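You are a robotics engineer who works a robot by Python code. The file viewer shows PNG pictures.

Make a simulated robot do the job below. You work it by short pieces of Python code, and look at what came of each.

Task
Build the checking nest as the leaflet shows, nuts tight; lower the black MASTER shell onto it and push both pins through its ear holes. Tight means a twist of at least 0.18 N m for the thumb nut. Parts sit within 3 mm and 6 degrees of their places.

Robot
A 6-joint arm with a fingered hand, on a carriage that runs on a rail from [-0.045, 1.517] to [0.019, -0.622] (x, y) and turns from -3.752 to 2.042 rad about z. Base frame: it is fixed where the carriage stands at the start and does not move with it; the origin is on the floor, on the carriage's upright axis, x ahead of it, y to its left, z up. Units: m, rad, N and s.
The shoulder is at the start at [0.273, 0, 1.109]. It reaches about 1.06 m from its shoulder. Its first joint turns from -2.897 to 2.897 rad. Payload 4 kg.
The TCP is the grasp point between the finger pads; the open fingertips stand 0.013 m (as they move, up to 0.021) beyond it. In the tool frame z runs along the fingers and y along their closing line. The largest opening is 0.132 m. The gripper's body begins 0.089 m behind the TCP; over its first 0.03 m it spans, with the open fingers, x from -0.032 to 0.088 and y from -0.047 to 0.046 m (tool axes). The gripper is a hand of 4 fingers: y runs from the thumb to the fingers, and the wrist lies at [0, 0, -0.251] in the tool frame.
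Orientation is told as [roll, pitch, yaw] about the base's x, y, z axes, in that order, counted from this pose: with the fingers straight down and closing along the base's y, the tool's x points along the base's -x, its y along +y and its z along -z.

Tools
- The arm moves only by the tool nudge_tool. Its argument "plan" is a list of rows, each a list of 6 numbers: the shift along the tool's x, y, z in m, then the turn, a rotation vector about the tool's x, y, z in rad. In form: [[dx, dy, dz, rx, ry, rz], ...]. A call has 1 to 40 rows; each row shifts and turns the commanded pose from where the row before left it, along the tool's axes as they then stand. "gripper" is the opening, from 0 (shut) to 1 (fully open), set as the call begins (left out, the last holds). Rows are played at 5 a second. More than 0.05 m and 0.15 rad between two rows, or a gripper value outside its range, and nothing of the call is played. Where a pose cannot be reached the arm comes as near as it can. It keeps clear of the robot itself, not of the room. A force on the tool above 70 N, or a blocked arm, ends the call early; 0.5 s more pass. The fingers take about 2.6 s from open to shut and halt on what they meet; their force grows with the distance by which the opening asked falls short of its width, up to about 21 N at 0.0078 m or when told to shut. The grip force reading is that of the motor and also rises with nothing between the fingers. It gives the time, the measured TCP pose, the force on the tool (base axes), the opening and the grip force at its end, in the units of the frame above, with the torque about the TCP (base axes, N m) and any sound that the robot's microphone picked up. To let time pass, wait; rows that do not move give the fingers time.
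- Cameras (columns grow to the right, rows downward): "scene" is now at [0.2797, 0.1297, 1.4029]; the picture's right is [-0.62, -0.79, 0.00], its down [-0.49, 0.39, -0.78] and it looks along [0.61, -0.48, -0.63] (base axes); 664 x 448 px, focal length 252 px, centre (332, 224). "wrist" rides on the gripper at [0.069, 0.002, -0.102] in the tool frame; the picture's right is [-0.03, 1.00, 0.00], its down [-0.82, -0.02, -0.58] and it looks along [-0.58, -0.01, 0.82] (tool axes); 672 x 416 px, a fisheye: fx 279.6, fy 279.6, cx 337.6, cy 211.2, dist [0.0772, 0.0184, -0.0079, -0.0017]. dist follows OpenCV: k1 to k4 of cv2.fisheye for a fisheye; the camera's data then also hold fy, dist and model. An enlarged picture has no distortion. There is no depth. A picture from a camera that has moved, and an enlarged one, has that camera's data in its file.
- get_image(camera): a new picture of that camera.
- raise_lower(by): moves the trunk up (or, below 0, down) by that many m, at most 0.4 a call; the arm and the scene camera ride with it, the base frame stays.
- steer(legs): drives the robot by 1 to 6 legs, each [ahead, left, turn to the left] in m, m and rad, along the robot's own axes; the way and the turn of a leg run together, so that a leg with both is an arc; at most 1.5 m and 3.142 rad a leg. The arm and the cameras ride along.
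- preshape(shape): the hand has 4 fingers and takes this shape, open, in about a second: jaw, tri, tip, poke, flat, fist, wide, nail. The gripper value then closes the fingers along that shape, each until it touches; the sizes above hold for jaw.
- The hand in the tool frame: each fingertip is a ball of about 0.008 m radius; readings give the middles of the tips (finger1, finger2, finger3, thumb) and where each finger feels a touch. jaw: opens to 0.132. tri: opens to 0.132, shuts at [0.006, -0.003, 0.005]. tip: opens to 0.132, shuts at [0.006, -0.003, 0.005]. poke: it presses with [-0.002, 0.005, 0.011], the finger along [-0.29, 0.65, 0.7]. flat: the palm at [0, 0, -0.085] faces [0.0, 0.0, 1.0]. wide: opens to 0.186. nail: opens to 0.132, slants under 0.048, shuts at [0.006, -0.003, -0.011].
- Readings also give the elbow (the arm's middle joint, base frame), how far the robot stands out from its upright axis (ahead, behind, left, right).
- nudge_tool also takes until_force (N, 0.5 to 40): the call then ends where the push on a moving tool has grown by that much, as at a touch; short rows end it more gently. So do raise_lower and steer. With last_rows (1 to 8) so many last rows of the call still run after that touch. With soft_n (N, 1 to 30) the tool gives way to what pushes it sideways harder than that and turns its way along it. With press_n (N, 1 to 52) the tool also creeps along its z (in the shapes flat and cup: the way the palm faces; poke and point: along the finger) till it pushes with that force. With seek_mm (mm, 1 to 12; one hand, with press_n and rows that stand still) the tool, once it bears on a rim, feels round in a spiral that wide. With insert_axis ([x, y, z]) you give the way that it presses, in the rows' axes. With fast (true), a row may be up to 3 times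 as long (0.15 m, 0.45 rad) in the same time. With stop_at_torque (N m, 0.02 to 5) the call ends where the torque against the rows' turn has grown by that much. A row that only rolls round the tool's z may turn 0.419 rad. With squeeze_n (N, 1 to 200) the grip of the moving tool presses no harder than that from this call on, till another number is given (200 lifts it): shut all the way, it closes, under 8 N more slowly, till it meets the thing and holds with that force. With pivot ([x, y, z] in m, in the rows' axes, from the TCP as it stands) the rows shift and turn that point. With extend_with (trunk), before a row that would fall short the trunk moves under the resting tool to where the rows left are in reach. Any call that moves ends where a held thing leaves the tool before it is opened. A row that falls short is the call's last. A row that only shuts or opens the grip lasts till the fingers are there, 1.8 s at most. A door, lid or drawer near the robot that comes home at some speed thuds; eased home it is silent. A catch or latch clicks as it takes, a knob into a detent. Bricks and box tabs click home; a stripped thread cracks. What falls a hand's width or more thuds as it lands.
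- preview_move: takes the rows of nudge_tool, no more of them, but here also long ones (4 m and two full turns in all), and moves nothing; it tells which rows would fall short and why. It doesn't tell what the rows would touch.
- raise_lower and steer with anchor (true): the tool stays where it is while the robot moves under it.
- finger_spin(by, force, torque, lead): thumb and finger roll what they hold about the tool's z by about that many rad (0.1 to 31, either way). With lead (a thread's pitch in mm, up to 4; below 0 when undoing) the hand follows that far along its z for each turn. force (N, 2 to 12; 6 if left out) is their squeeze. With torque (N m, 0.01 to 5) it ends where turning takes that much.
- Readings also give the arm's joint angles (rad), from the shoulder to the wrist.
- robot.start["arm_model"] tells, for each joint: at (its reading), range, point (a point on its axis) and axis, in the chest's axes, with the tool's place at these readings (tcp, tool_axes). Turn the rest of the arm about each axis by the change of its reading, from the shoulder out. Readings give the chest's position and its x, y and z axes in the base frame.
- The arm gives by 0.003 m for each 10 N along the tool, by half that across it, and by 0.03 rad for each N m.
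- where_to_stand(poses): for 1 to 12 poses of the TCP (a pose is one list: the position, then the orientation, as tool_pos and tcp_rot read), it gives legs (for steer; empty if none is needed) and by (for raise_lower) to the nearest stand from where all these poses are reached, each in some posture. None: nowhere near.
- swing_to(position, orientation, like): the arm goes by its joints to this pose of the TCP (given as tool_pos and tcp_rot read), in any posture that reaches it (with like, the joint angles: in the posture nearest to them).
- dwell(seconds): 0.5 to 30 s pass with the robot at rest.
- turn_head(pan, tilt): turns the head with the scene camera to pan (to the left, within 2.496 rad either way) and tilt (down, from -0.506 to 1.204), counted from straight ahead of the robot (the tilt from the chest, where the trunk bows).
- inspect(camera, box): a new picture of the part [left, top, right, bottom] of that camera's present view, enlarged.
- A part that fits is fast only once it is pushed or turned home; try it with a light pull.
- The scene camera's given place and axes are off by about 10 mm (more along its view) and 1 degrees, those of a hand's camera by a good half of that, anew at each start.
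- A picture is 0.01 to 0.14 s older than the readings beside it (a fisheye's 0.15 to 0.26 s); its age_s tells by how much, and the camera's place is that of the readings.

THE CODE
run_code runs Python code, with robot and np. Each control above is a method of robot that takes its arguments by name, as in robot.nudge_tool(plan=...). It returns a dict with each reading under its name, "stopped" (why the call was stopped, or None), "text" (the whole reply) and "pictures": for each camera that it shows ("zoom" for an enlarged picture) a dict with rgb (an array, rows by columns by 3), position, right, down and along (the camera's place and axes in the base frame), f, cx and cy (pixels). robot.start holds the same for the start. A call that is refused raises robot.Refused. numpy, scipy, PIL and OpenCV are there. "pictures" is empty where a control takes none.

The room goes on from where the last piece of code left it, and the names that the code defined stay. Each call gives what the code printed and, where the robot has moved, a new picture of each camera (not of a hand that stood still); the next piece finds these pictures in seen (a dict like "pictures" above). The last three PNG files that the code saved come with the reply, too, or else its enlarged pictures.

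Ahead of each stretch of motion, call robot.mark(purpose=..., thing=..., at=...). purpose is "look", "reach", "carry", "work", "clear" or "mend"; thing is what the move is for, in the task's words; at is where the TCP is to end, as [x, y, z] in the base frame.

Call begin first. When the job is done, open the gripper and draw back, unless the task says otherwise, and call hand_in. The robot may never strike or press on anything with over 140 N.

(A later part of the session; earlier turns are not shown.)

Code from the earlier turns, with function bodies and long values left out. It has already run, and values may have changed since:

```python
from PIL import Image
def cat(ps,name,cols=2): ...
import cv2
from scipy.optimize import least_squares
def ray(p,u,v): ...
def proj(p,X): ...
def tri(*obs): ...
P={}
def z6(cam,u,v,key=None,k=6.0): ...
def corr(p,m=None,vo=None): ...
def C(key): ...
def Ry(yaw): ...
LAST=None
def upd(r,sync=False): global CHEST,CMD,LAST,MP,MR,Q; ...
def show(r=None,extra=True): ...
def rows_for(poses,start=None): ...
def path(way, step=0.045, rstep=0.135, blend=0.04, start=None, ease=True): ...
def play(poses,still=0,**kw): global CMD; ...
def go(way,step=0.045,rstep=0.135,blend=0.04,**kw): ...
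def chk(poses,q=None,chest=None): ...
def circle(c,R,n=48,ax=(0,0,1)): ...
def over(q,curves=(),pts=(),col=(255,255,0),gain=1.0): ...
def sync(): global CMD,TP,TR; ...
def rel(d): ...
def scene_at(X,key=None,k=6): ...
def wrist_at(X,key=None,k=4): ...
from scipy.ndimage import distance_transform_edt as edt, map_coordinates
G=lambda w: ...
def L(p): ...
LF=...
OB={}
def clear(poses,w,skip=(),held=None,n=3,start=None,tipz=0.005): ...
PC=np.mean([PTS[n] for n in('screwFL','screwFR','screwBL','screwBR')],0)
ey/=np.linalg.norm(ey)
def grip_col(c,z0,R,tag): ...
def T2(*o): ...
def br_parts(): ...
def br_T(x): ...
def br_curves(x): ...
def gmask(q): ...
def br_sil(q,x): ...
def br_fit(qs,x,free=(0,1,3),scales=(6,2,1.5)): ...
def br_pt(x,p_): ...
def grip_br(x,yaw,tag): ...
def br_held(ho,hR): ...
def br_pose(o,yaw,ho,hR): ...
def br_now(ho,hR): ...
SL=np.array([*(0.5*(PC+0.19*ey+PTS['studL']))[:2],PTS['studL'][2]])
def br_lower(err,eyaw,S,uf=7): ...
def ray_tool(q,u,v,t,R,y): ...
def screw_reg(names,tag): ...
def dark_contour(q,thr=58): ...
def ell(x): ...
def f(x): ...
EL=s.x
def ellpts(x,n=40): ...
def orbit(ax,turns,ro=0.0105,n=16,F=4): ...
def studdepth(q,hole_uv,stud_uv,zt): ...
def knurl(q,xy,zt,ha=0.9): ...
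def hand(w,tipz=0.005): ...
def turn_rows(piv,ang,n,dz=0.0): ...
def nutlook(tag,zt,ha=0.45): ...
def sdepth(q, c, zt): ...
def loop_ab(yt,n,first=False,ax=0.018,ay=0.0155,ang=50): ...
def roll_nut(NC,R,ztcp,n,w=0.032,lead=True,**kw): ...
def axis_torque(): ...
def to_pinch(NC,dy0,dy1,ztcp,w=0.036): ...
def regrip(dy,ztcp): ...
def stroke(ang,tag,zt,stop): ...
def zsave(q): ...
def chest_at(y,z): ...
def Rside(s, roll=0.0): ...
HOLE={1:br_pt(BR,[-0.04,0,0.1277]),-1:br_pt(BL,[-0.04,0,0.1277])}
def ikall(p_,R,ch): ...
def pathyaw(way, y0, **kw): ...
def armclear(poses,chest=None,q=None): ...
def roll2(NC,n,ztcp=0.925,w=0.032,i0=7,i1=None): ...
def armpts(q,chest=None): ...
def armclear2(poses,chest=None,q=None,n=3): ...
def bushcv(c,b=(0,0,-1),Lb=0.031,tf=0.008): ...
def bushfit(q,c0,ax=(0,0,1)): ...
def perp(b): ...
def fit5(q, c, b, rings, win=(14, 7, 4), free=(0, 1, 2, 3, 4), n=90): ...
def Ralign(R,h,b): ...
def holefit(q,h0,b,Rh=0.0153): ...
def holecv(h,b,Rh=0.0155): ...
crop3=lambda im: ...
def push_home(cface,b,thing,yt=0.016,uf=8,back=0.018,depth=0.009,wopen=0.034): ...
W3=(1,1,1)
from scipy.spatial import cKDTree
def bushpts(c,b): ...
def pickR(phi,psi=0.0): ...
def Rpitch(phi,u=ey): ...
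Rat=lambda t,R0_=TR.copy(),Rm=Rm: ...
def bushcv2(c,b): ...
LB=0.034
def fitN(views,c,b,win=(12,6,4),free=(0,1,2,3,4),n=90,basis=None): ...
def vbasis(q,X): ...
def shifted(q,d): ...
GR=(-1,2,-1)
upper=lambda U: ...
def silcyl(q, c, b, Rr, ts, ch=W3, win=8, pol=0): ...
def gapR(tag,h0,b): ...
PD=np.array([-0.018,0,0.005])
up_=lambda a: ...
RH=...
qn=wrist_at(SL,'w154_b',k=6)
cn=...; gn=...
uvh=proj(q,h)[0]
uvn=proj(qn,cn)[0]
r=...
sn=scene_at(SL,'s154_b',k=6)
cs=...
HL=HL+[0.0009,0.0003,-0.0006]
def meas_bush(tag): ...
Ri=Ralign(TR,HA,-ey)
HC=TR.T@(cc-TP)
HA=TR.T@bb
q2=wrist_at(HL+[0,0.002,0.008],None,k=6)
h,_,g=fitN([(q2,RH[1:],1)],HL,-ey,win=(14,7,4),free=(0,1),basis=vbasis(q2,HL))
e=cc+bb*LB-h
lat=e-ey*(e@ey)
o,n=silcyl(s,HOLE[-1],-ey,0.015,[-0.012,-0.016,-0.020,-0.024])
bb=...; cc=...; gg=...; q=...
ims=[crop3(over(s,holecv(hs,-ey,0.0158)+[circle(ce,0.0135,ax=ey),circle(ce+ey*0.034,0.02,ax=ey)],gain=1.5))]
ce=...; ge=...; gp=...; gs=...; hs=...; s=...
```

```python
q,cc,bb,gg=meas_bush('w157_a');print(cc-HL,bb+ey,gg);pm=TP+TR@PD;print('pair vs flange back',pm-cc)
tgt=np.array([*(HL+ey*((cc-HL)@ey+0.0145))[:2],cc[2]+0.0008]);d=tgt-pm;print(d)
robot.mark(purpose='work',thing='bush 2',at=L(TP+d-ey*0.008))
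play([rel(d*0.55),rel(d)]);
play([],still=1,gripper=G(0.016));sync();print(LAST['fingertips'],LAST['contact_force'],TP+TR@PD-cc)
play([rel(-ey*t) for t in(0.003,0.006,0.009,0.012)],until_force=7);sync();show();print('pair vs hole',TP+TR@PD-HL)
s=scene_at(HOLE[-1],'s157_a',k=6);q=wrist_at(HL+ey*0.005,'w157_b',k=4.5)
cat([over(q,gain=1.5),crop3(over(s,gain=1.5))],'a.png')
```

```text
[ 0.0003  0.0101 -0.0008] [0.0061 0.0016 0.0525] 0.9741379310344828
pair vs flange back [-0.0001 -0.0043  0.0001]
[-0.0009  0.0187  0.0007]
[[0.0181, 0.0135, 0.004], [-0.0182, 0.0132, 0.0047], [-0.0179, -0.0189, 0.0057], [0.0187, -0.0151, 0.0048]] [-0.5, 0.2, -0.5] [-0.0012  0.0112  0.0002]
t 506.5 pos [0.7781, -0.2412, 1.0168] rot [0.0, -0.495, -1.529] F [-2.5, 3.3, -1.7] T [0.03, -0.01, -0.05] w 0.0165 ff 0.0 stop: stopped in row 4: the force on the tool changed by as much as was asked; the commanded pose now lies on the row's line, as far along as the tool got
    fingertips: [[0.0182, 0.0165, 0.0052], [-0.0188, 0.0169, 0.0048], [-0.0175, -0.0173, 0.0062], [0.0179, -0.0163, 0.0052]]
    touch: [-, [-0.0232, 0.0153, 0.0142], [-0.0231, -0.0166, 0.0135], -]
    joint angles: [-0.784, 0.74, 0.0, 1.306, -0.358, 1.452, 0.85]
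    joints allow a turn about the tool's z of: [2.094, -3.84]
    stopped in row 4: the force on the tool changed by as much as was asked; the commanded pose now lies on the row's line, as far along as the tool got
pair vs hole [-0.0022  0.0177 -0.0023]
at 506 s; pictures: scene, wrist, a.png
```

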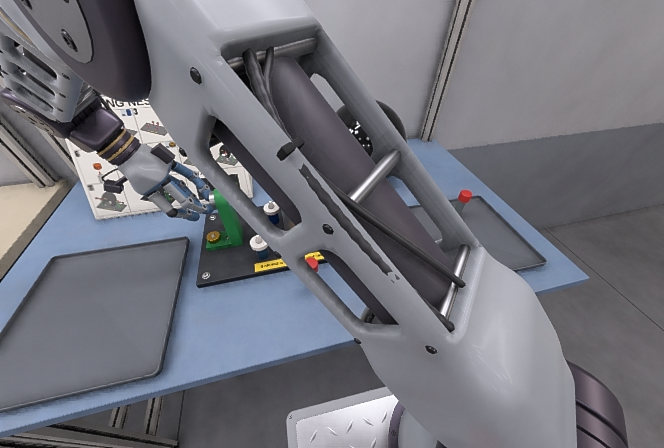

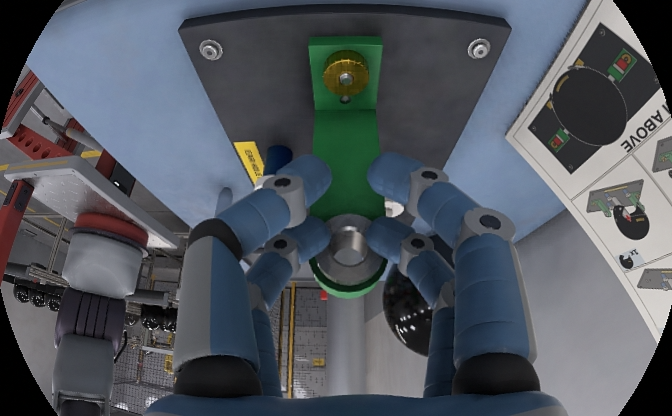

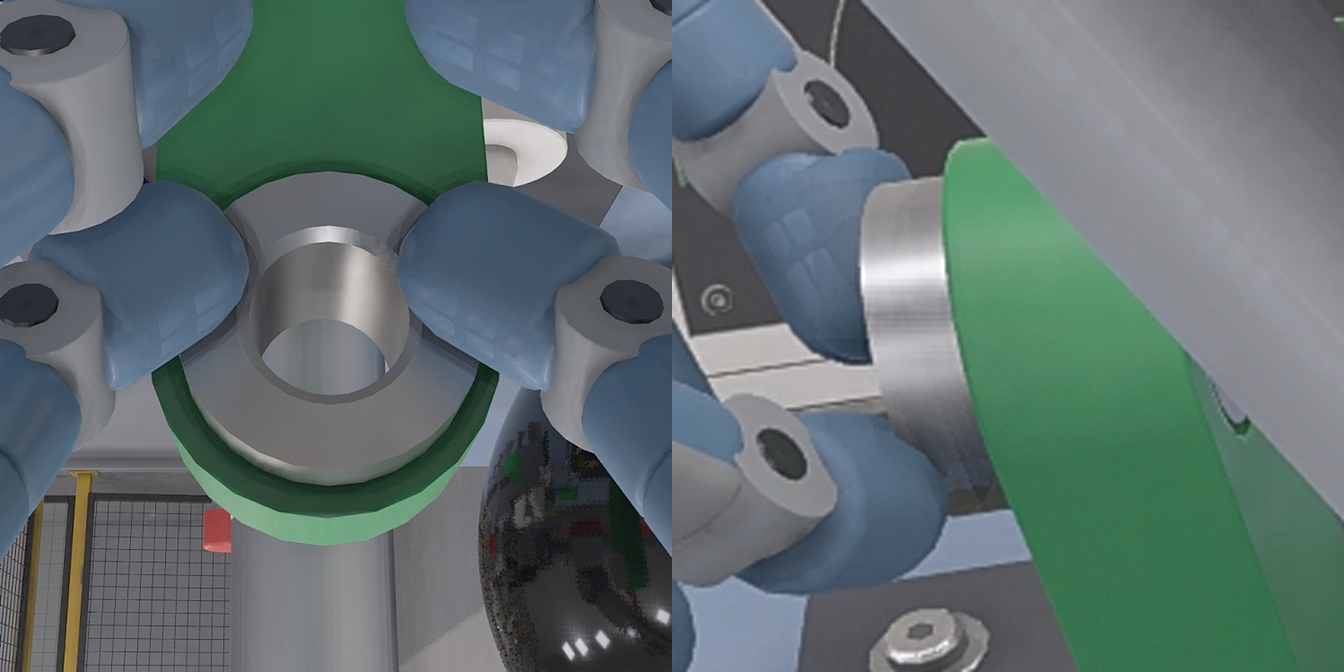

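```python
OB['bush2']=('p',cKDTree(bushpts(HL+ey*0.01,-ey)))
print(EL,LF)
q1=wrist_at(np.array(EL[:3]),'w158_a',k=3.2)
q2=corr(z6('wrist',610,175,'w158_b',k=3.5))
print([k for k in P if k.startswith(('s0','s1_','w1_','s83','s2_'))])
cat([over(q1,gain=2.0),over(q2,gain=1.0),over(C('s0_f'),gain=2.0),over(C('s1_i'),gain=2.0)],'a.png')
```

```text
[ 1.0055 -0.6834  0.9902  0.1354  0.1092  0.129   0.4791  0.671 ] [[ 1.0896  0.0975  1.1487]
 [ 1.1044 -0.3217  1.1475]
 [ 0.9477 -0.3221  0.8896]
 [ 0.9409  0.0974  0.8917]]
['s0_a', 's0_b', 's0_c', 's0_d', 's0_e', 's0_f', 's0_g', 's0_h', 's1_a', 's1_b', 's1_c', 's1_d', 's1_e', 's1_f', 's1_g', 's1_h', 'w1_a', 'w1_b', 'w1_c', 'w1_d', 's1_i', 'w1_e', 'w1_f', 's2_a', 's2_b', 's83_a']
at 506 s; pictures: a.png
```

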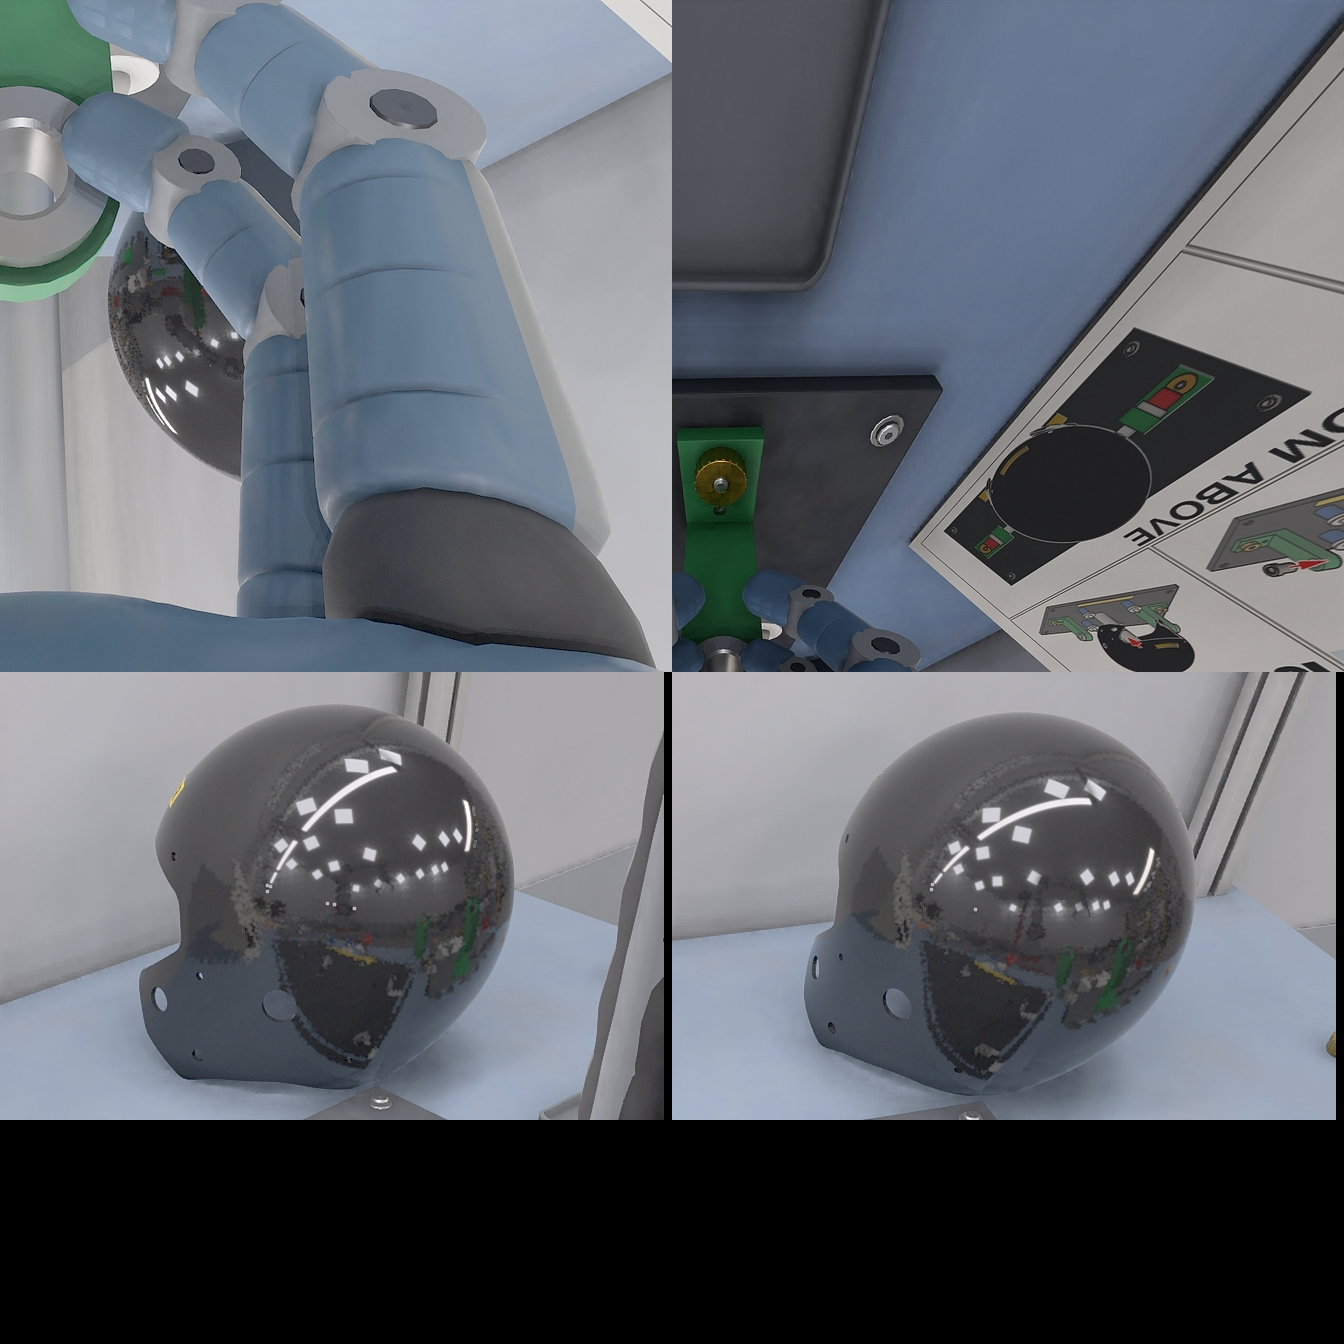

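```python
def rectify(q,box,W=660):
    u0,v0,u1,v1=box;H=int(W*(v1-v0)*0.30/((u1-u0)*0.42));U,V=np.meshgrid(np.linspace(u0,u1,W),np.linspace(v0,v1,H))
    X=LF[0]*((1-U)*(1-V))[...,None]+LF[1]*(U*(1-V))[...,None]+LF[2]*(U*V)[...,None]+LF[3]*((1-U)*V)[...,None]
    uv=proj(q,X.reshape(-1,3)).reshape(H,W,2).astype(np.float32);return cv2.remap(q['rgb'],uv[...,0]-.5,uv[...,1]-.5,cv2.INTER_CUBIC)
def lfpt(u,v): return LF[0]*(1-u)*(1-v)+LF[1]*u*(1-v)+LF[2]*u*v+LF[3]*(1-u)*v
qa=wrist_at(lfpt(0.82,0.85),'w159_a',k=5);qb=wrist_at(lfpt(0.88,0.55),'w159_b',k=5)
ims=[rectify(qa,(0.62,0.68,1.0,1.02)),rectify(qb,(0.75,0.38,1.02,0.72))]
for k in P:
    try:
        q=C(k)
        if q.get('model')=='fisheye': continue
        uv=proj(q,np.array([lfpt(0.05,0.7),lfpt(0.65,0.98),lfpt(0.35,0.85)]));d=(lfpt(0.35,0.85)-q['position'])@np.array(q['along'])
        if d>0 and (uv[2]>0).all() and uv[2,0]<q['rgb'].shape[1] and uv[2,1]<q['rgb'].shape[0]: print(k,round(q['f']/d),uv.round().tolist())
    except Exception as e: pass
cat([over(dict(rgb=i),gain=1.6) for i in ims],'a.png')
```

```text
s0_c 1892 [[-212.0, 129.0], [312.0, 100.0], [76.0, 118.0]]
w1_f 798 [[239.0, 447.0], [9.0, 373.0], [120.0, 407.0]]
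s2_a 836 [[114.0, 371.0], [350.0, 413.0], [238.0, 395.0]]
s2_b 2007 [[-270.0, 126.0], [297.0, 227.0], [28.0, 184.0]]
w50_b 1434 [[770.0, 294.0], [236.0, 252.0], [374.0, 258.0]]
w73_a 1530 [[841.0, 671.0], [417.0, 532.0], [617.0, 594.0]]
at 506 s; pictures: a.png
```

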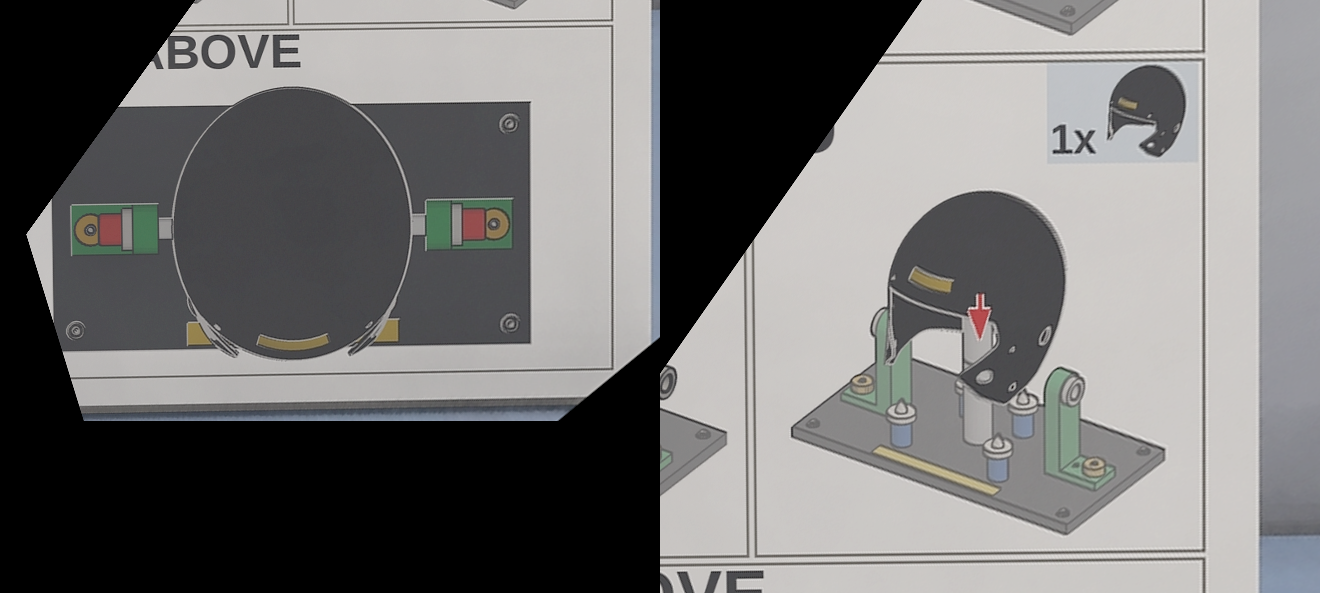

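```python
sync();YS=np.radians(29.5)-np.pi;SC=np.array([1.0055,-0.6834])
way=[(TP+ey*0.025+[0,0,0.012],TR.copy()),([0.81,-0.225,1.14],Rpitch(np.radians(104))),([0.89,-0.42,1.215],Ry(-1.9)),([0.985,-0.66,1.19],Ry(YS+0.08)),([SC[0],SC[1],1.16],Ry(YS))]
ps=path(way,blend=0.04);cl=clear(ps[:3],0.03,n=3),clear(ps[2:],0.132,n=4);print(cl,armclear2(ps));qs=chk(ps)
for p_,y_ in(([1.0055,-0.6834,1.046],YS),([1.0,-0.68,1.17],YS),([0.9,-0.62,1.29],-1.4),([0.7835,-0.4284,1.365],0.03),([0.7835,-0.4284,1.11],0.03)): print(p_,ikall(np.array(p_),Ry(y_),CHEST))
r=robot.preview_move(plan=rows_for(ps));print(r['text'])
if cl[1][0][1]>0.008 and 'every row' in r['text']:
    robot.mark(purpose='clear',thing='bush 2',at=L(way[0][0]));play(ps[:2])
    robot.mark(purpose='reach',thing='MASTER shell',at=L([SC[0],SC[1],1.046]));play(ps[2:],gripper=1.0,squeeze_n=200)
    r=robot.preshape(shape='wide');upd(r);sync();show()
    q=corr(z6('wrist',336,208,'w160_a',k=1.6));s=scene_at(np.array(EL[:3]),'s160_a',k=4)
    cat([over(q,gain=2.0),over(s,gain=2.0)],'a.png')
```

```text
([('bush2', 0.017), ('brL', 0.026), ('nutL', 0.089)], [('column_cap', 0.019), ('column', 0.03), ('shell', 0.042), ('brL', 0.071)]) [('bush2', 0.161), ('brL', 0.163), ('column_cap', 0.175)]
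n 16 worst 0.0 qmin [-0.7992  0.5035  0.678  -0.3455  1.5032  0.6294] qmax [ 0.1247  0.8268  1.2322 -0.      1.6381  0.9317]
[1.0055, -0.6834, 1.046] [[0.12, 0.82, 1.0, -0.0, 1.33, 0.93]]
[1.0, -0.68, 1.17] [[0.12, 0.81, 0.69, -0.0, 1.65, 0.94]]
[0.9, -0.62, 1.29] [[0.04, 0.49, 0.92, -0.0, 1.73, -0.21]]
[0.7835, -0.4284, 1.365] [[-0.33, 0.28, 1.04, -0.0, 1.82, -1.27]]
[0.7835, -0.4284, 1.11] [[-0.33, 0.28, 1.73, -0.0, 1.13, -1.27]]
every row is in reach
fingertips at the last pose, as now bent (base frame): [[1.028, -0.689, 1.157], [0.997, -0.707, 1.156], [0.981, -0.678, 1.155], [1.012, -0.661, 1.157]]
t 512.4 pos [1.0041, -0.6839, 1.1608] rot [-0.006, 0.004, -2.633] F [-0.2, -0.8, -0.7] T [-0.01, -0.01, -0.02] w 0.185 ff 0.1 stop: None
    fingertips: [[0.0186, 0.1022, -0.0119], [-0.0175, 0.1015, -0.0113], [-0.0171, -0.1011, -0.0122], [0.0185, -0.1019, -0.014]]
    joint angles: [0.127, 0.817, 0.0, 0.693, 0.007, 1.63, 0.935]
at 512 s; pictures: scene, wrist, a.png
```

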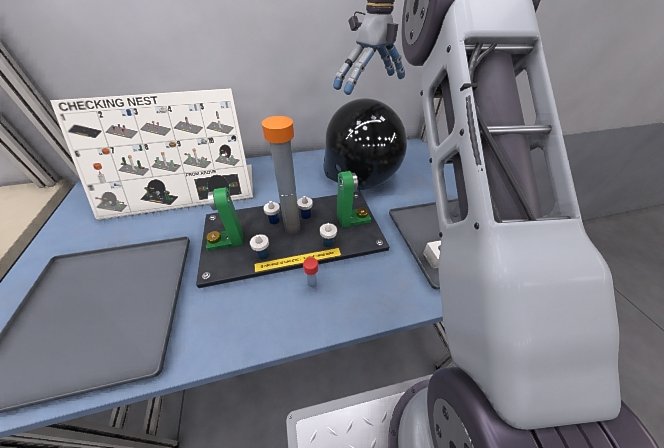

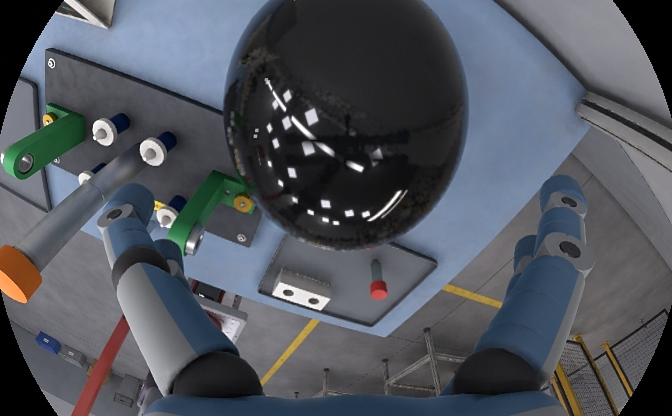

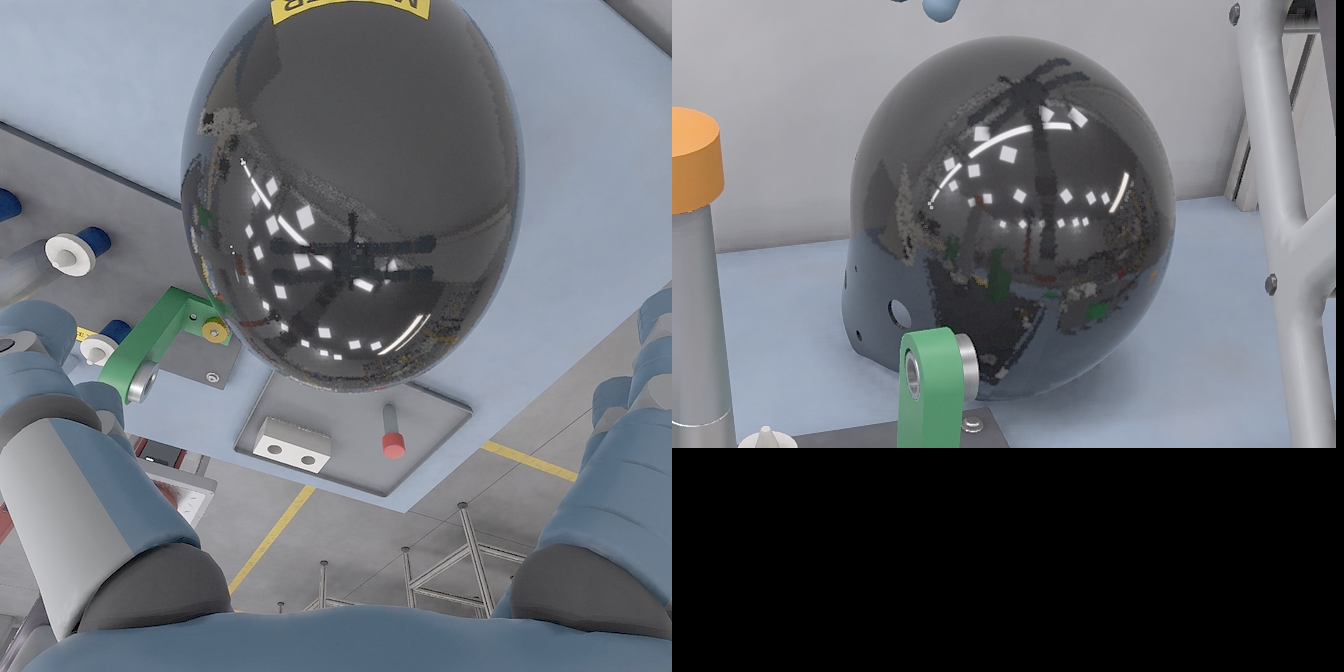

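```python
qa=corr(z6('wrist',345,100,'w161_a',k=2.0));qb=corr(z6('wrist',345,30,'w161_b',k=3.5));s=C('s160_a')
def ellsil(q,x,n=120):
    c,Re,rr=ell(x);o=Re.T@(q['position']-c)/rr;d2=o@o;a1,a2=perp(o/np.sqrt(d2));t=np.linspace(0,2*np.pi,n,endpoint=False)
    return c+((o/d2+np.sqrt(1-1/d2)*(np.outer(np.cos(t),a1)+np.outer(np.sin(t),a2)))*rr)@Re.T
def ellfit(qs,x,free=range(8),win=(14,7,4),zmin=-0.03,n=120,sel=None):
    x=np.array(x,float);free=list(free)
    for wn in win:
        D=[]
        for q in qs:
            X=ellsil(q,x,n);uv=proj(q,X);nr=np.roll(uv,-1,0)-np.roll(uv,1,0);nr=np.stack([nr[:,1],-nr[:,0]],1);nr/=np.linalg.norm(nr,axis=1)[:,None]
            if ((uv-uv.mean(0))*nr).sum()<0: nr=-nr
            im=cv2.GaussianBlur(np.sqrt(q['rgb'].astype(np.float32).mean(2))*16,(0,0),1.0);tt=np.arange(-wn,wn+.1,.5);S=uv[:,None]+nr[:,None]*tt[None,:,None];g=np.gradient(map_coordinates(im,[S[...,1]-.5,S[...,0]-.5],order=1,mode='nearest'),axis=1)
            E=S[np.arange(n),g.argmax(1)];H,W=im.shape;ok=(g.max(1)>1.5)&(uv[:,0]>wn)&(uv[:,1]>wn)&(uv[:,0]<W-wn)&(uv[:,1]<H-wn)&(X[:,2]>x[2]+zmin)
            if sel: ok&=sel(q,X)
            D.append((q,E,nr*(np.linalg.norm(X-q['position'],axis=1)/q['f']*1000)[:,None],ok))
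        def f(y):
            z=x.copy();z[free]=y;return np.concatenate([((proj(q,ellsil(q,z,n))-E)*nr).sum(1)[ok] for q,E,nr,ok in D])
        s_=least_squares(f,x[free],loss='cauchy',f_scale=0.8,x_scale=np.array([.001]*6+[.02,.05])[free],jac='3-point');x[free]=s_.x
    return x,float(np.median(abs(s_.fun))),len(s_.fun)
x1,m1,n1=ellfit([qa,s,C('s0_f'),C('s1_i'),C('w1_e'),C('s99_a')],EL);print(x1,m1,n1)
x2,m2,n2=ellfit([qa,s],x1,free=(0,1,2,6));print(x2,m2,n2)
cat([over(qa,[ellsil(qa,x2)],gain=2),over(qb,[ellsil(qb,x2)],gain=2),over(s,[ellsil(s,x2)],gain=2),over(C('w1_e'),[ellsil(C('w1_e'),x2)],gain=2)],'a.png')
```

```text
[ 1.0025 -0.6835  0.9935  0.1324  0.1122  0.1303  0.5225  0.3354] 0.5267037728179463 435
[ 1.002  -0.6837  0.9926  0.1324  0.1122  0.1303  0.5016  0.3354] 0.43545156768303467 192
at 512 s; pictures: a.png
```

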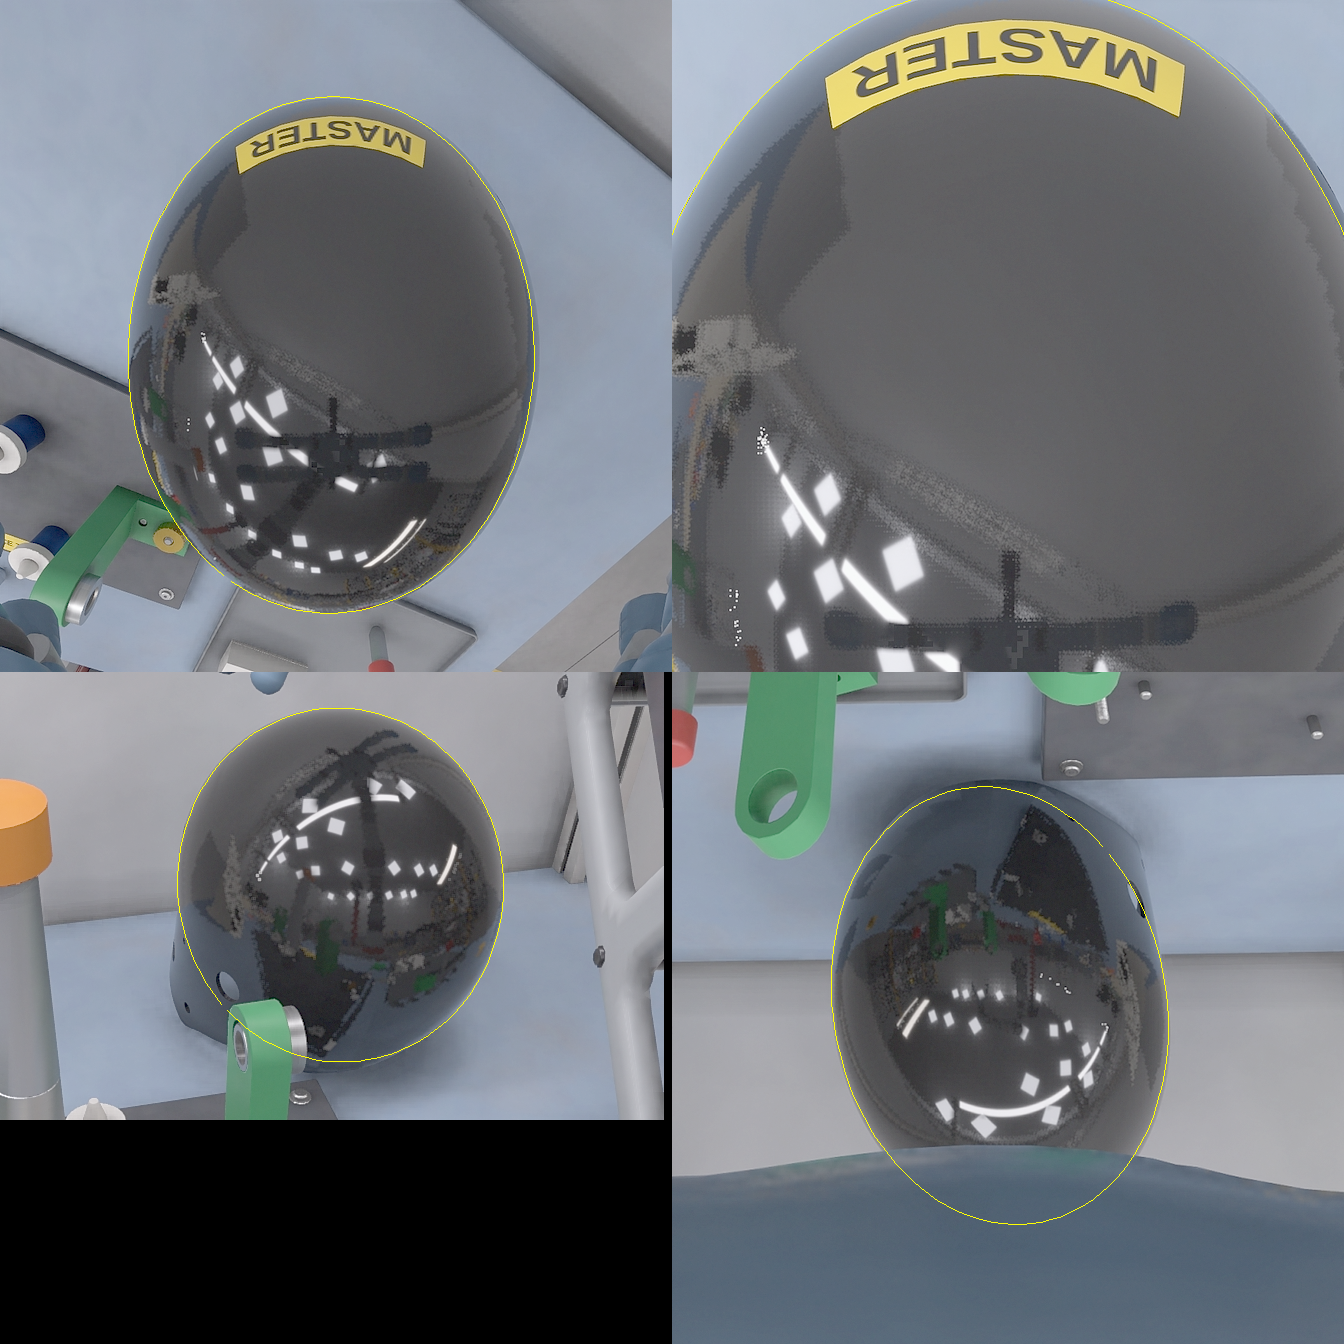

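```python
EL2=x2.copy()
def onell(q,u,v,x):
    c,Re,rr=ell(x);o,d=ray(q,u,v);o2=Re.T@(o-c)/rr;d2=Re.T@d/rr;A=d2@d2;B=o2@d2;Cc=o2@o2-1;t=(-B-np.sqrt(B*B-A*Cc))/A;return o+t*d
LBL=np.array([onell(qb,u,v,EL2) for u,v in((154,77),(162,128),(512,64),(508,116))]);print(LBL)
m=LBL.mean(0)-EL2[:3];dd=(LBL[0]+LBL[1]-LBL[2]-LBL[3])/2;print('facing by label centre',np.degrees(np.arctan2(m[1],m[0])),'by its ends',np.degrees(np.arctan2(dd[1],dd[0]))-90,dd)
# ear hole from several views
ob=[]
for k in('s0_f','s1_i','s83_a','s99_a','s160_a'):
    q=C(k);c0=np.array([0.949,-0.588,0.9576]);nrm=np.array([np.cos(np.radians(120)),np.sin(np.radians(120)),-0.15]);nrm/=np.linalg.norm(nrm)
    c_,_,g=fitN([(q,[(0,0.0125,W3,1,None)],1)],c0,nrm,win=(7,4,2),free=(0,1),basis=vbasis(q,c0));ob.append((q,*proj(q,c_)[0]));print(k,q['position'].round(2),round(g,2),proj(q,c_)[0])
EH,res=tri(*ob);print('ear',EH,res,EH-EL2[:3])
FY=np.radians(29.5);f_=np.array([np.cos(FY),np.sin(FY),0]);l_=np.array([-np.sin(FY),np.cos(FY),0]);print('ear in shell frame',(EH-EL2[:3])@f_,(EH-EL2[:3])@l_)
tree=cKDTree(ellpts(EL2,300))
for z in np.arange(1.07,1.03,-0.005):
    p=np.array([*(EL2[:3]-0.008*f_)[:2],z]);R=Ry(FY-np.pi);T_=np.array(LAST['fingertips']);d,i=tree.query(p+T_@R.T);nv=(p+T_@R.T-tree.data[i])/d[:,None]
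    print(round(z,3),d.round(4),np.degrees(np.arcsin(nv[:,2])).round(0),'palm',round(z+0.089-tree.data[:,2].max(),3))
```

```text
[[ 1.0825 -0.5998  1.0497]
 [ 1.0759 -0.607   1.0664]
 [ 1.1173 -0.6611  1.047 ]
 [ 1.1076 -0.6632  1.0646]]
facing by label centre 28.46233899892292 by its ends 29.532805010365948 [-0.0333  0.0587  0.0023]
s0_f [0.28 0.13 1.41] 1.0 [280.5216 333.3938]
s1_i [ 0.3  -0.22  1.39] 0.92 [226.7208 331.7349]
s83_a [ 0.31 -0.22  1.37] 0.82 [210.3632 323.9605]
s99_a [ 0.32 -0.42  1.37] 0.93 [229.5397 314.172 ]
s160_a [ 0.32 -0.42  1.37] 0.93 [229.0796 314.1377]
ear [ 0.9482 -0.5886  0.9569] [0.0002, 0.0003, 0.0002, 0.0002, 0.0001] [-0.0538  0.0951 -0.0357]
ear in shell frame 2.738958167396821e-05 0.10924588109534235
1.07 [0.0168 0.0175 0.0174 0.0178] [31. 35. 36. 35.] palm 0.036
1.065 [0.0141 0.0148 0.0147 0.015 ] [32. 30. 31. 34.] palm 0.031
1.06 [0.0115 0.0122 0.0121 0.0124] [31. 31. 30. 30.] palm 0.026
1.055 [0.009  0.0098 0.0096 0.0098] [32. 30. 32. 28.] palm 0.021
1.05 [0.0067 0.0075 0.0073 0.0074] [31. 29. 31. 26.] palm 0.016
1.045 [0.0045 0.0054 0.0052 0.0052] [28. 31. 28. 27.] palm 0.011
1.04 [0.0025 0.0033 0.0031 0.0031] [32. 28. 33. 21.] palm 0.006
1.035 [0.0005 0.0014 0.0012 0.0013] [21. 19. 29. -5.] palm 0.001
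1.03 [0.0014 0.0007 0.0008 0.001 ] [-41. -50. -36.  22.] palm -0.004
at 512 s; pictures: none, as the robot has not moved
```

```python
FY=np.radians(29.3);f_=np.array([np.cos(FY),np.sin(FY),0]);l_=np.array([-np.sin(FY),np.cos(FY),0]);Rs=Ry(FY-np.pi);GP=EL2[:3]-0.008*f_
go([([GP[0],GP[1],1.072],Rs)],step=0.03);sync();show(extra=False)
qa=corr(z6('wrist',340,150,'w163_a',k=1.45));s=scene_at(EL2[:3]+[0,0,0.05],'s163_a',k=4)
x3,m3,n3=ellfit([qa,s],EL2,free=(0,1,2));print(x3[:3]-EL2[:3],m3,n3,'in tool',TR.T@(x3[:3]-TP))
e=x3[:3]-0.008*f_-TP;e[2]=0
if np.linalg.norm(e)<0.006:
    play([rel(e+[0,0,-z]) for z in(0.008,0.014,0.018,0.022,0.026,0.030,0.034)],until_force=6);sync();show()
s2=scene_at(EL2[:3]+[0,0,0.07],'s163_b',k=4.5)
cat([over(qa,[ellsil(qa,x3)],gain=2),over(s2,gain=2)],'a.png')
```

```text
t 513.8 pos [0.9966, -0.6889, 1.0724] rot [0.005, 0.005, -2.624] F [0.6, -0.3, -0.3] T [0.01, -0.02, 0.02] w 0.1847 ff 0.2 stop: None
[ 0.0006 -0.0002  0.0004] 0.5577506018408963 187 in tool [ 0.0077 -0.0011  0.0788]
t 515.7 pos [0.9963, -0.6873, 1.054] rot [0.008, 0.003, -2.625] F [1.1, -1.2, 1.9] T [-0.07, -0.05, 0.01] w 0.1855 ff 0.1 stop: stopped in row 6: the force on the tool changed by as much as was asked; the commanded pose now lies on the row's line, as far along as the tool got
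    fingertips: [[0.0176, 0.1021, -0.0131], [-0.0181, 0.1022, -0.0128], [-0.0184, -0.1023, -0.0133], [0.0199, -0.1007, -0.0151]]
    touch: [[0.0178, 0.0757, -0.0383], -, [-0.0149, -0.0821, -0.0293], [0.0184, -0.0948, -0.0124]]
    joint angles: [0.131, 0.78, 0.0, 1.049, -0.003, 1.304, 0.923]
    joints allow a turn about the tool's z of: [2.094, -3.84]
    stopped in row 6: the force on the tool changed by as much as was asked; the commanded pose now lies on the row's line, as far along as the tool got
at 516 s; pictures: scene, wrist, a.png
```

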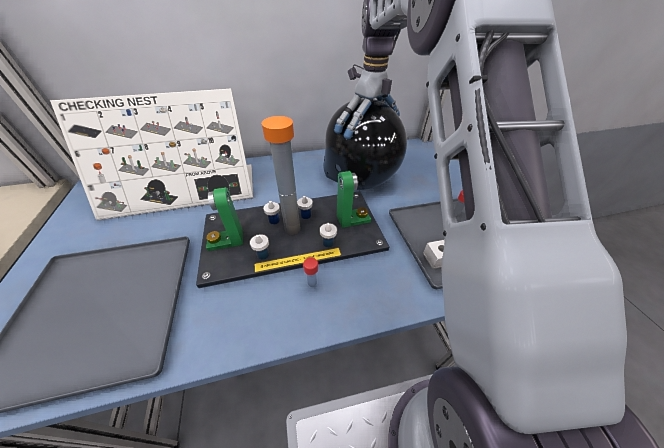

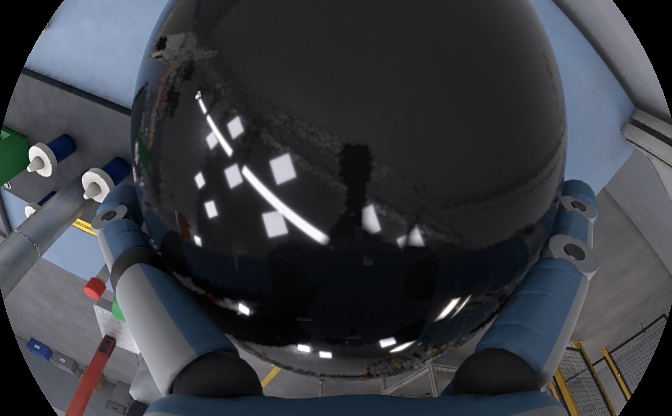

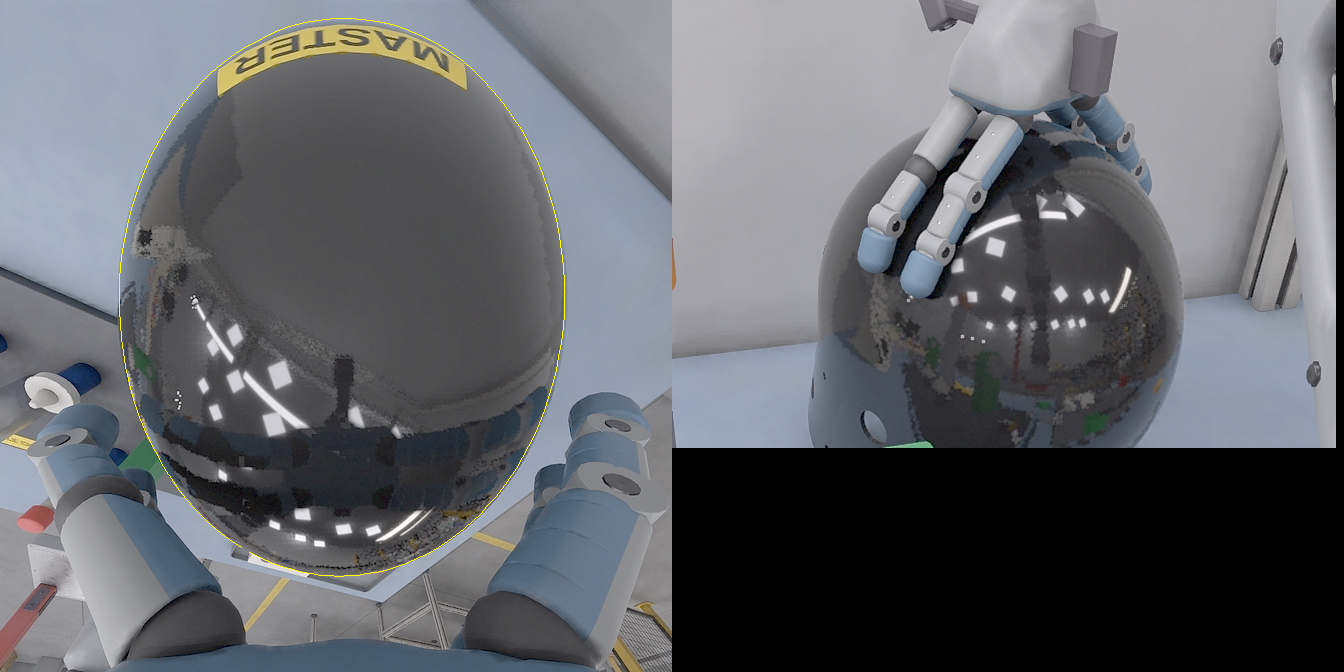

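```python
play([],still=4,gripper=0,squeeze_n=200);sync();show()
s2=scene_at(EL2[:3]+[0,0,0.05],'s164_a',k=4);qa=corr(z6('wrist',340,170,'w164_a',k=1.3))
x4,m4,n4=ellfit([qa,s2],x3,free=(0,1,2));print(x4[:3]-x3[:3],m4,'in tool',TR.T@(x4[:3]-TP))
cat([over(qa,[ellsil(qa,x4)],gain=2),over(s2,[ellsil(s2,x4)],gain=2)],'a.png')
```

```text
t 516.7 pos [0.9971, -0.6879, 1.0548] rot [0.005, 0.007, -2.627] F [-1.6, -1.5, 3.9] T [0.05, -0.05, -0.01] w 0.1848 ff 4.9 stop: None
    mean force: [-0.28, -1.79, 3.58]
    fingertips: [[0.0189, 0.1023, -0.0124], [-0.0183, 0.1, -0.0106], [-0.0181, -0.0999, -0.0107], [0.0188, -0.1002, -0.0125]]
    touch: [[0.0173, 0.0762, -0.0363], [-0.0173, 0.0914, -0.0141], [-0.0169, -0.0899, -0.0158], [0.0188, -0.0947, -0.0103]]
    joint angles: [0.131, 0.78, 0.0, 1.047, 0.0, 1.307, 0.923]
    joints allow a turn about the tool's z of: [2.094, -3.84]
[ 0.002  -0.0003 -0.0004] 0.6569540333427055 in tool [0.0083 0.0007 0.0616]
at 517 s; pictures: scene, wrist, a.png
```

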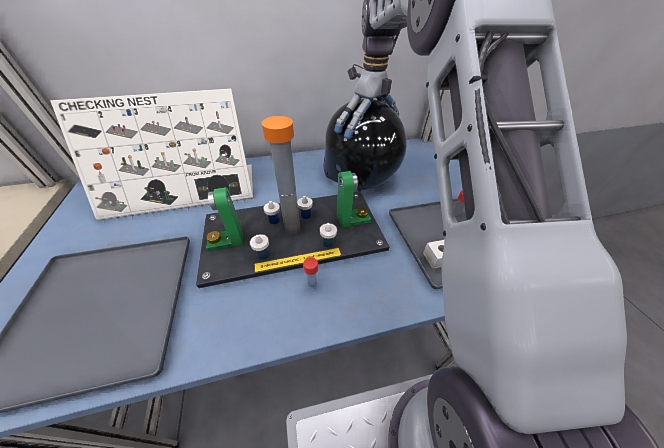

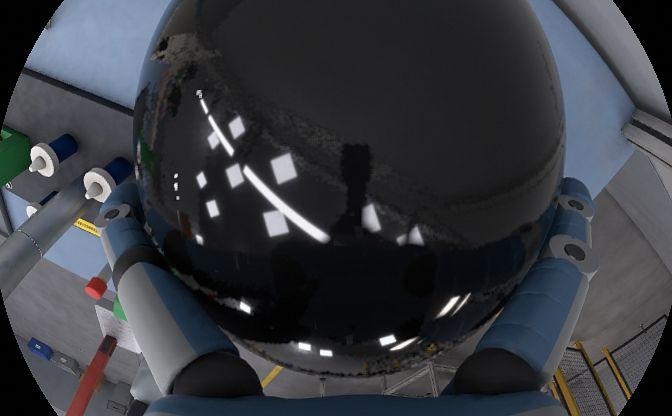

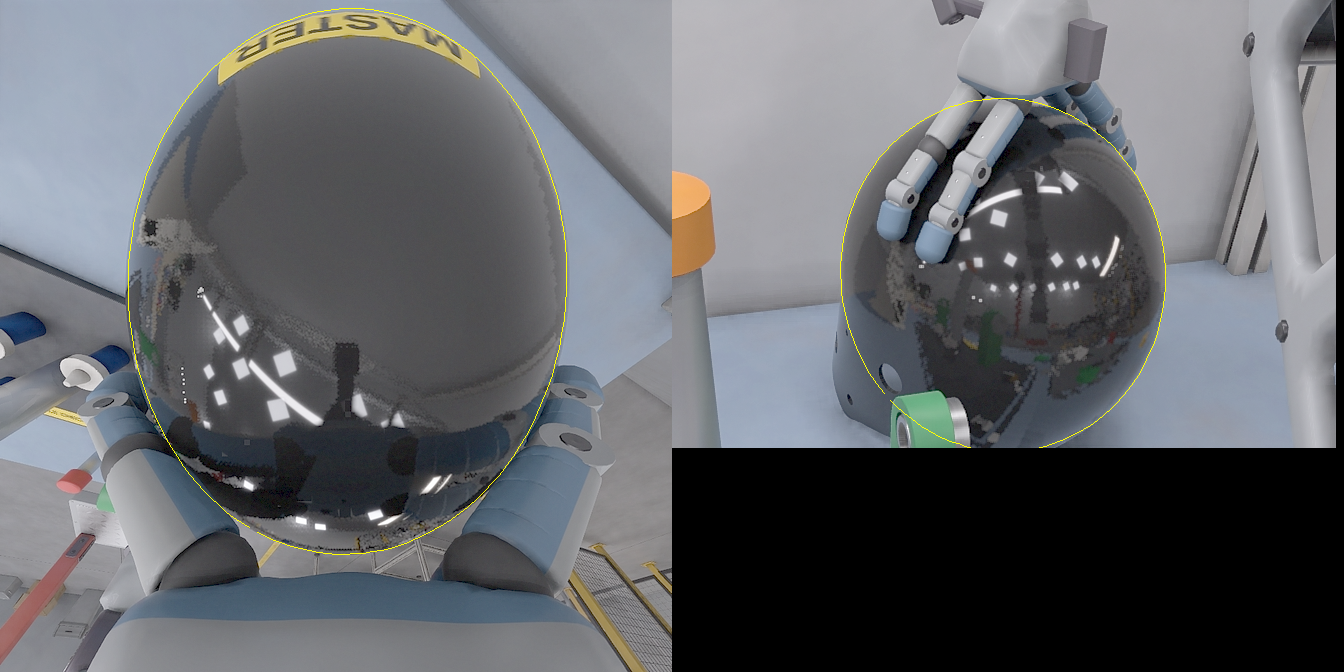

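```python
play([],still=6);sync();show()
Image.fromarray(np.zeros((8,8,3),np.uint8)).save('a.png')
```

```text
t 518.0 pos [0.9972, -0.688, 1.0549] rot [0.005, 0.007, -2.627] F [-1.4, -1.7, 3.6] T [0.05, -0.05, 0.01] w 0.1848 ff 5.0 stop: None
    mean force: [-0.97, -2.0, 3.53]
    fingertips: [[0.0181, 0.1006, -0.0115], [-0.0183, 0.1, -0.0106], [-0.0176, -0.1009, -0.0103], [0.0188, -0.1002, -0.0125]]
    touch: [[0.018, 0.0921, -0.015], [-0.0169, 0.0906, -0.0149], [-0.0173, -0.0915, -0.0159], [0.0183, -0.0952, -0.0112]]
    joint angles: [0.131, 0.78, 0.0, 1.047, 0.0, 1.306, 0.923]
    joints allow a turn about the tool's z of: [2.094, -3.84]
at 518 s; pictures: scene, wrist, a.png
```

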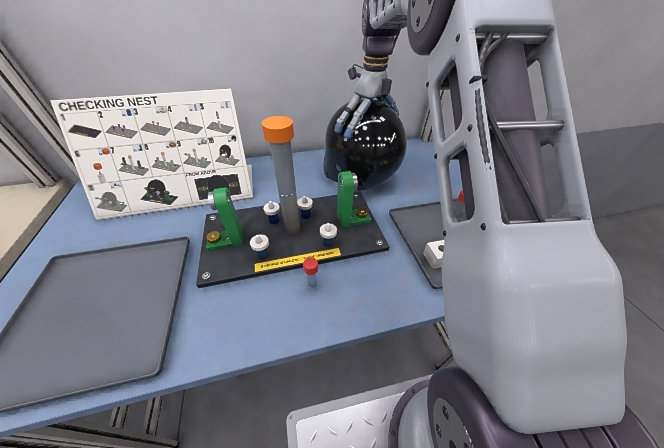

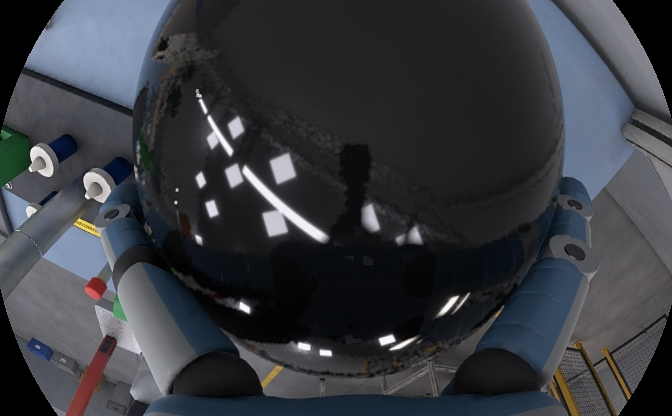

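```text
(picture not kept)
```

```python
robot.mark(purpose='carry',thing='MASTER shell',at=L([PC[0],PC[1],1.118]))
p0=TP.copy()
play([rel([0,0,0.001]),rel([0,0,0.002])],still=4);sync();show();print(TP-p0)
Image.fromarray(np.zeros((8,8,3),np.uint8)).save('a.png')
```

```text
t 519.3 pos [0.9964, -0.6866, 1.0544] rot [0.007, 0.004, -2.626] F [-0.4, -1.3, 0.9] T [-0.02, 0.01, 0.03] w 0.1838 ff 4.8 stop: None
    mean force: [-0.13, -1.89, 0.81]
    fingertips: [[0.0181, 0.1006, -0.0115], [-0.0183, 0.1, -0.0106], [-0.0177, -0.0997, -0.0107], [0.0188, -0.1002, -0.0125]]
    touch: [[0.018, 0.0917, -0.015], [-0.0176, 0.0914, -0.0137], [-0.0171, -0.0916, -0.0151], [0.0184, -0.0953, -0.0108]]
    joint angles: [0.131, 0.78, 0.0, 1.045, -0.002, 1.309, 0.923]
    joints allow a turn about the tool's z of: [2.094, -3.84]
[ 0.0009 -0.0004  0.    ]
at 519 s; pictures: scene, wrist, a.png
```

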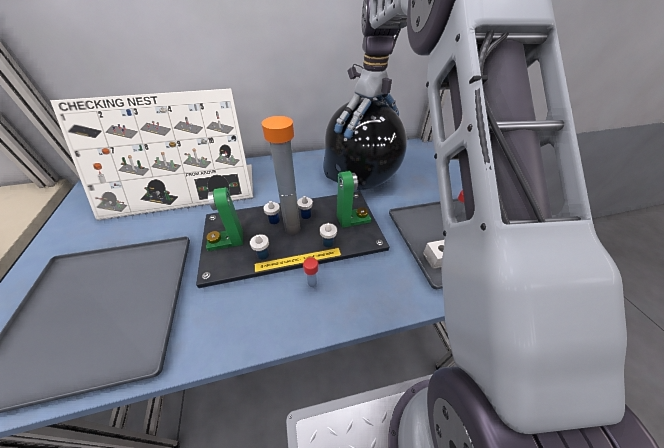

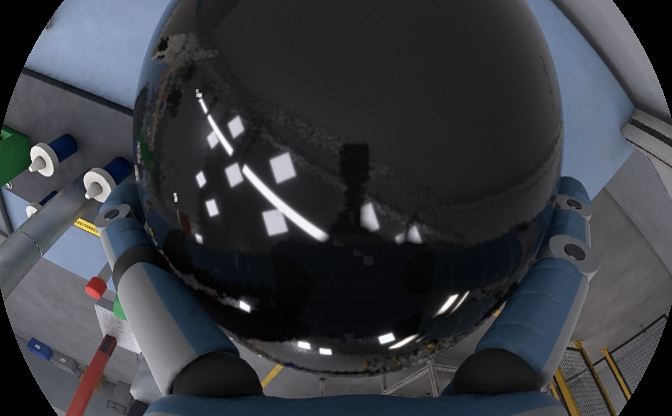

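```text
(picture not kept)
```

```python
play([rel([0,0,0.0015]),rel([0,0,0.003])],still=4,gripper=0,squeeze_n=21);sync();show();print(TP-p0)
s2=scene_at(EL2[:3]+[0,0,0.05],'s167_a',k=4);qa=corr(z6('wrist',340,170,'w167_a',k=1.3))
x5,m5,n5=ellfit([qa,s2],x4,free=(0,1,2));print(x5[:3]-x4[:3],m5,'in tool',TR.T@(x5[:3]-TP))
Image.fromarray(np.zeros((8,8,3),np.uint8)).save('a.png')
```

```text
t 520.6 pos [0.9971, -0.6871, 1.0589] rot [0.005, 0.005, -2.625] F [0.8, 0.4, 0.9] T [0.04, 0.0, 0.0] w 0.1821 ff 5.2 stop: None
    mean force: [0.65, -0.74, 0.02]
    fingertips: [[0.0178, 0.0992, -0.0097], [-0.0177, 0.0989, -0.0102], [-0.0177, -0.0993, -0.0095], [0.0184, -0.0988, -0.0126]]
    touch: [[0.0187, 0.093, -0.0098], [-0.0168, 0.0902, -0.0102], [-0.0166, -0.0908, -0.0119], [0.018, -0.0947, -0.0101]]
    joint angles: [0.131, 0.78, 0.0, 1.037, -0.002, 1.318, 0.923]
    joints allow a turn about the tool's z of: [2.094, -3.84]
[-0.0004 -0.0001  0.0038]
[-0.0009  0.0006  0.0002] 0.5916118573915707 in tool [ 0.0083 -0.0003  0.0654]
at 521 s; pictures: scene, wrist, a.png
```

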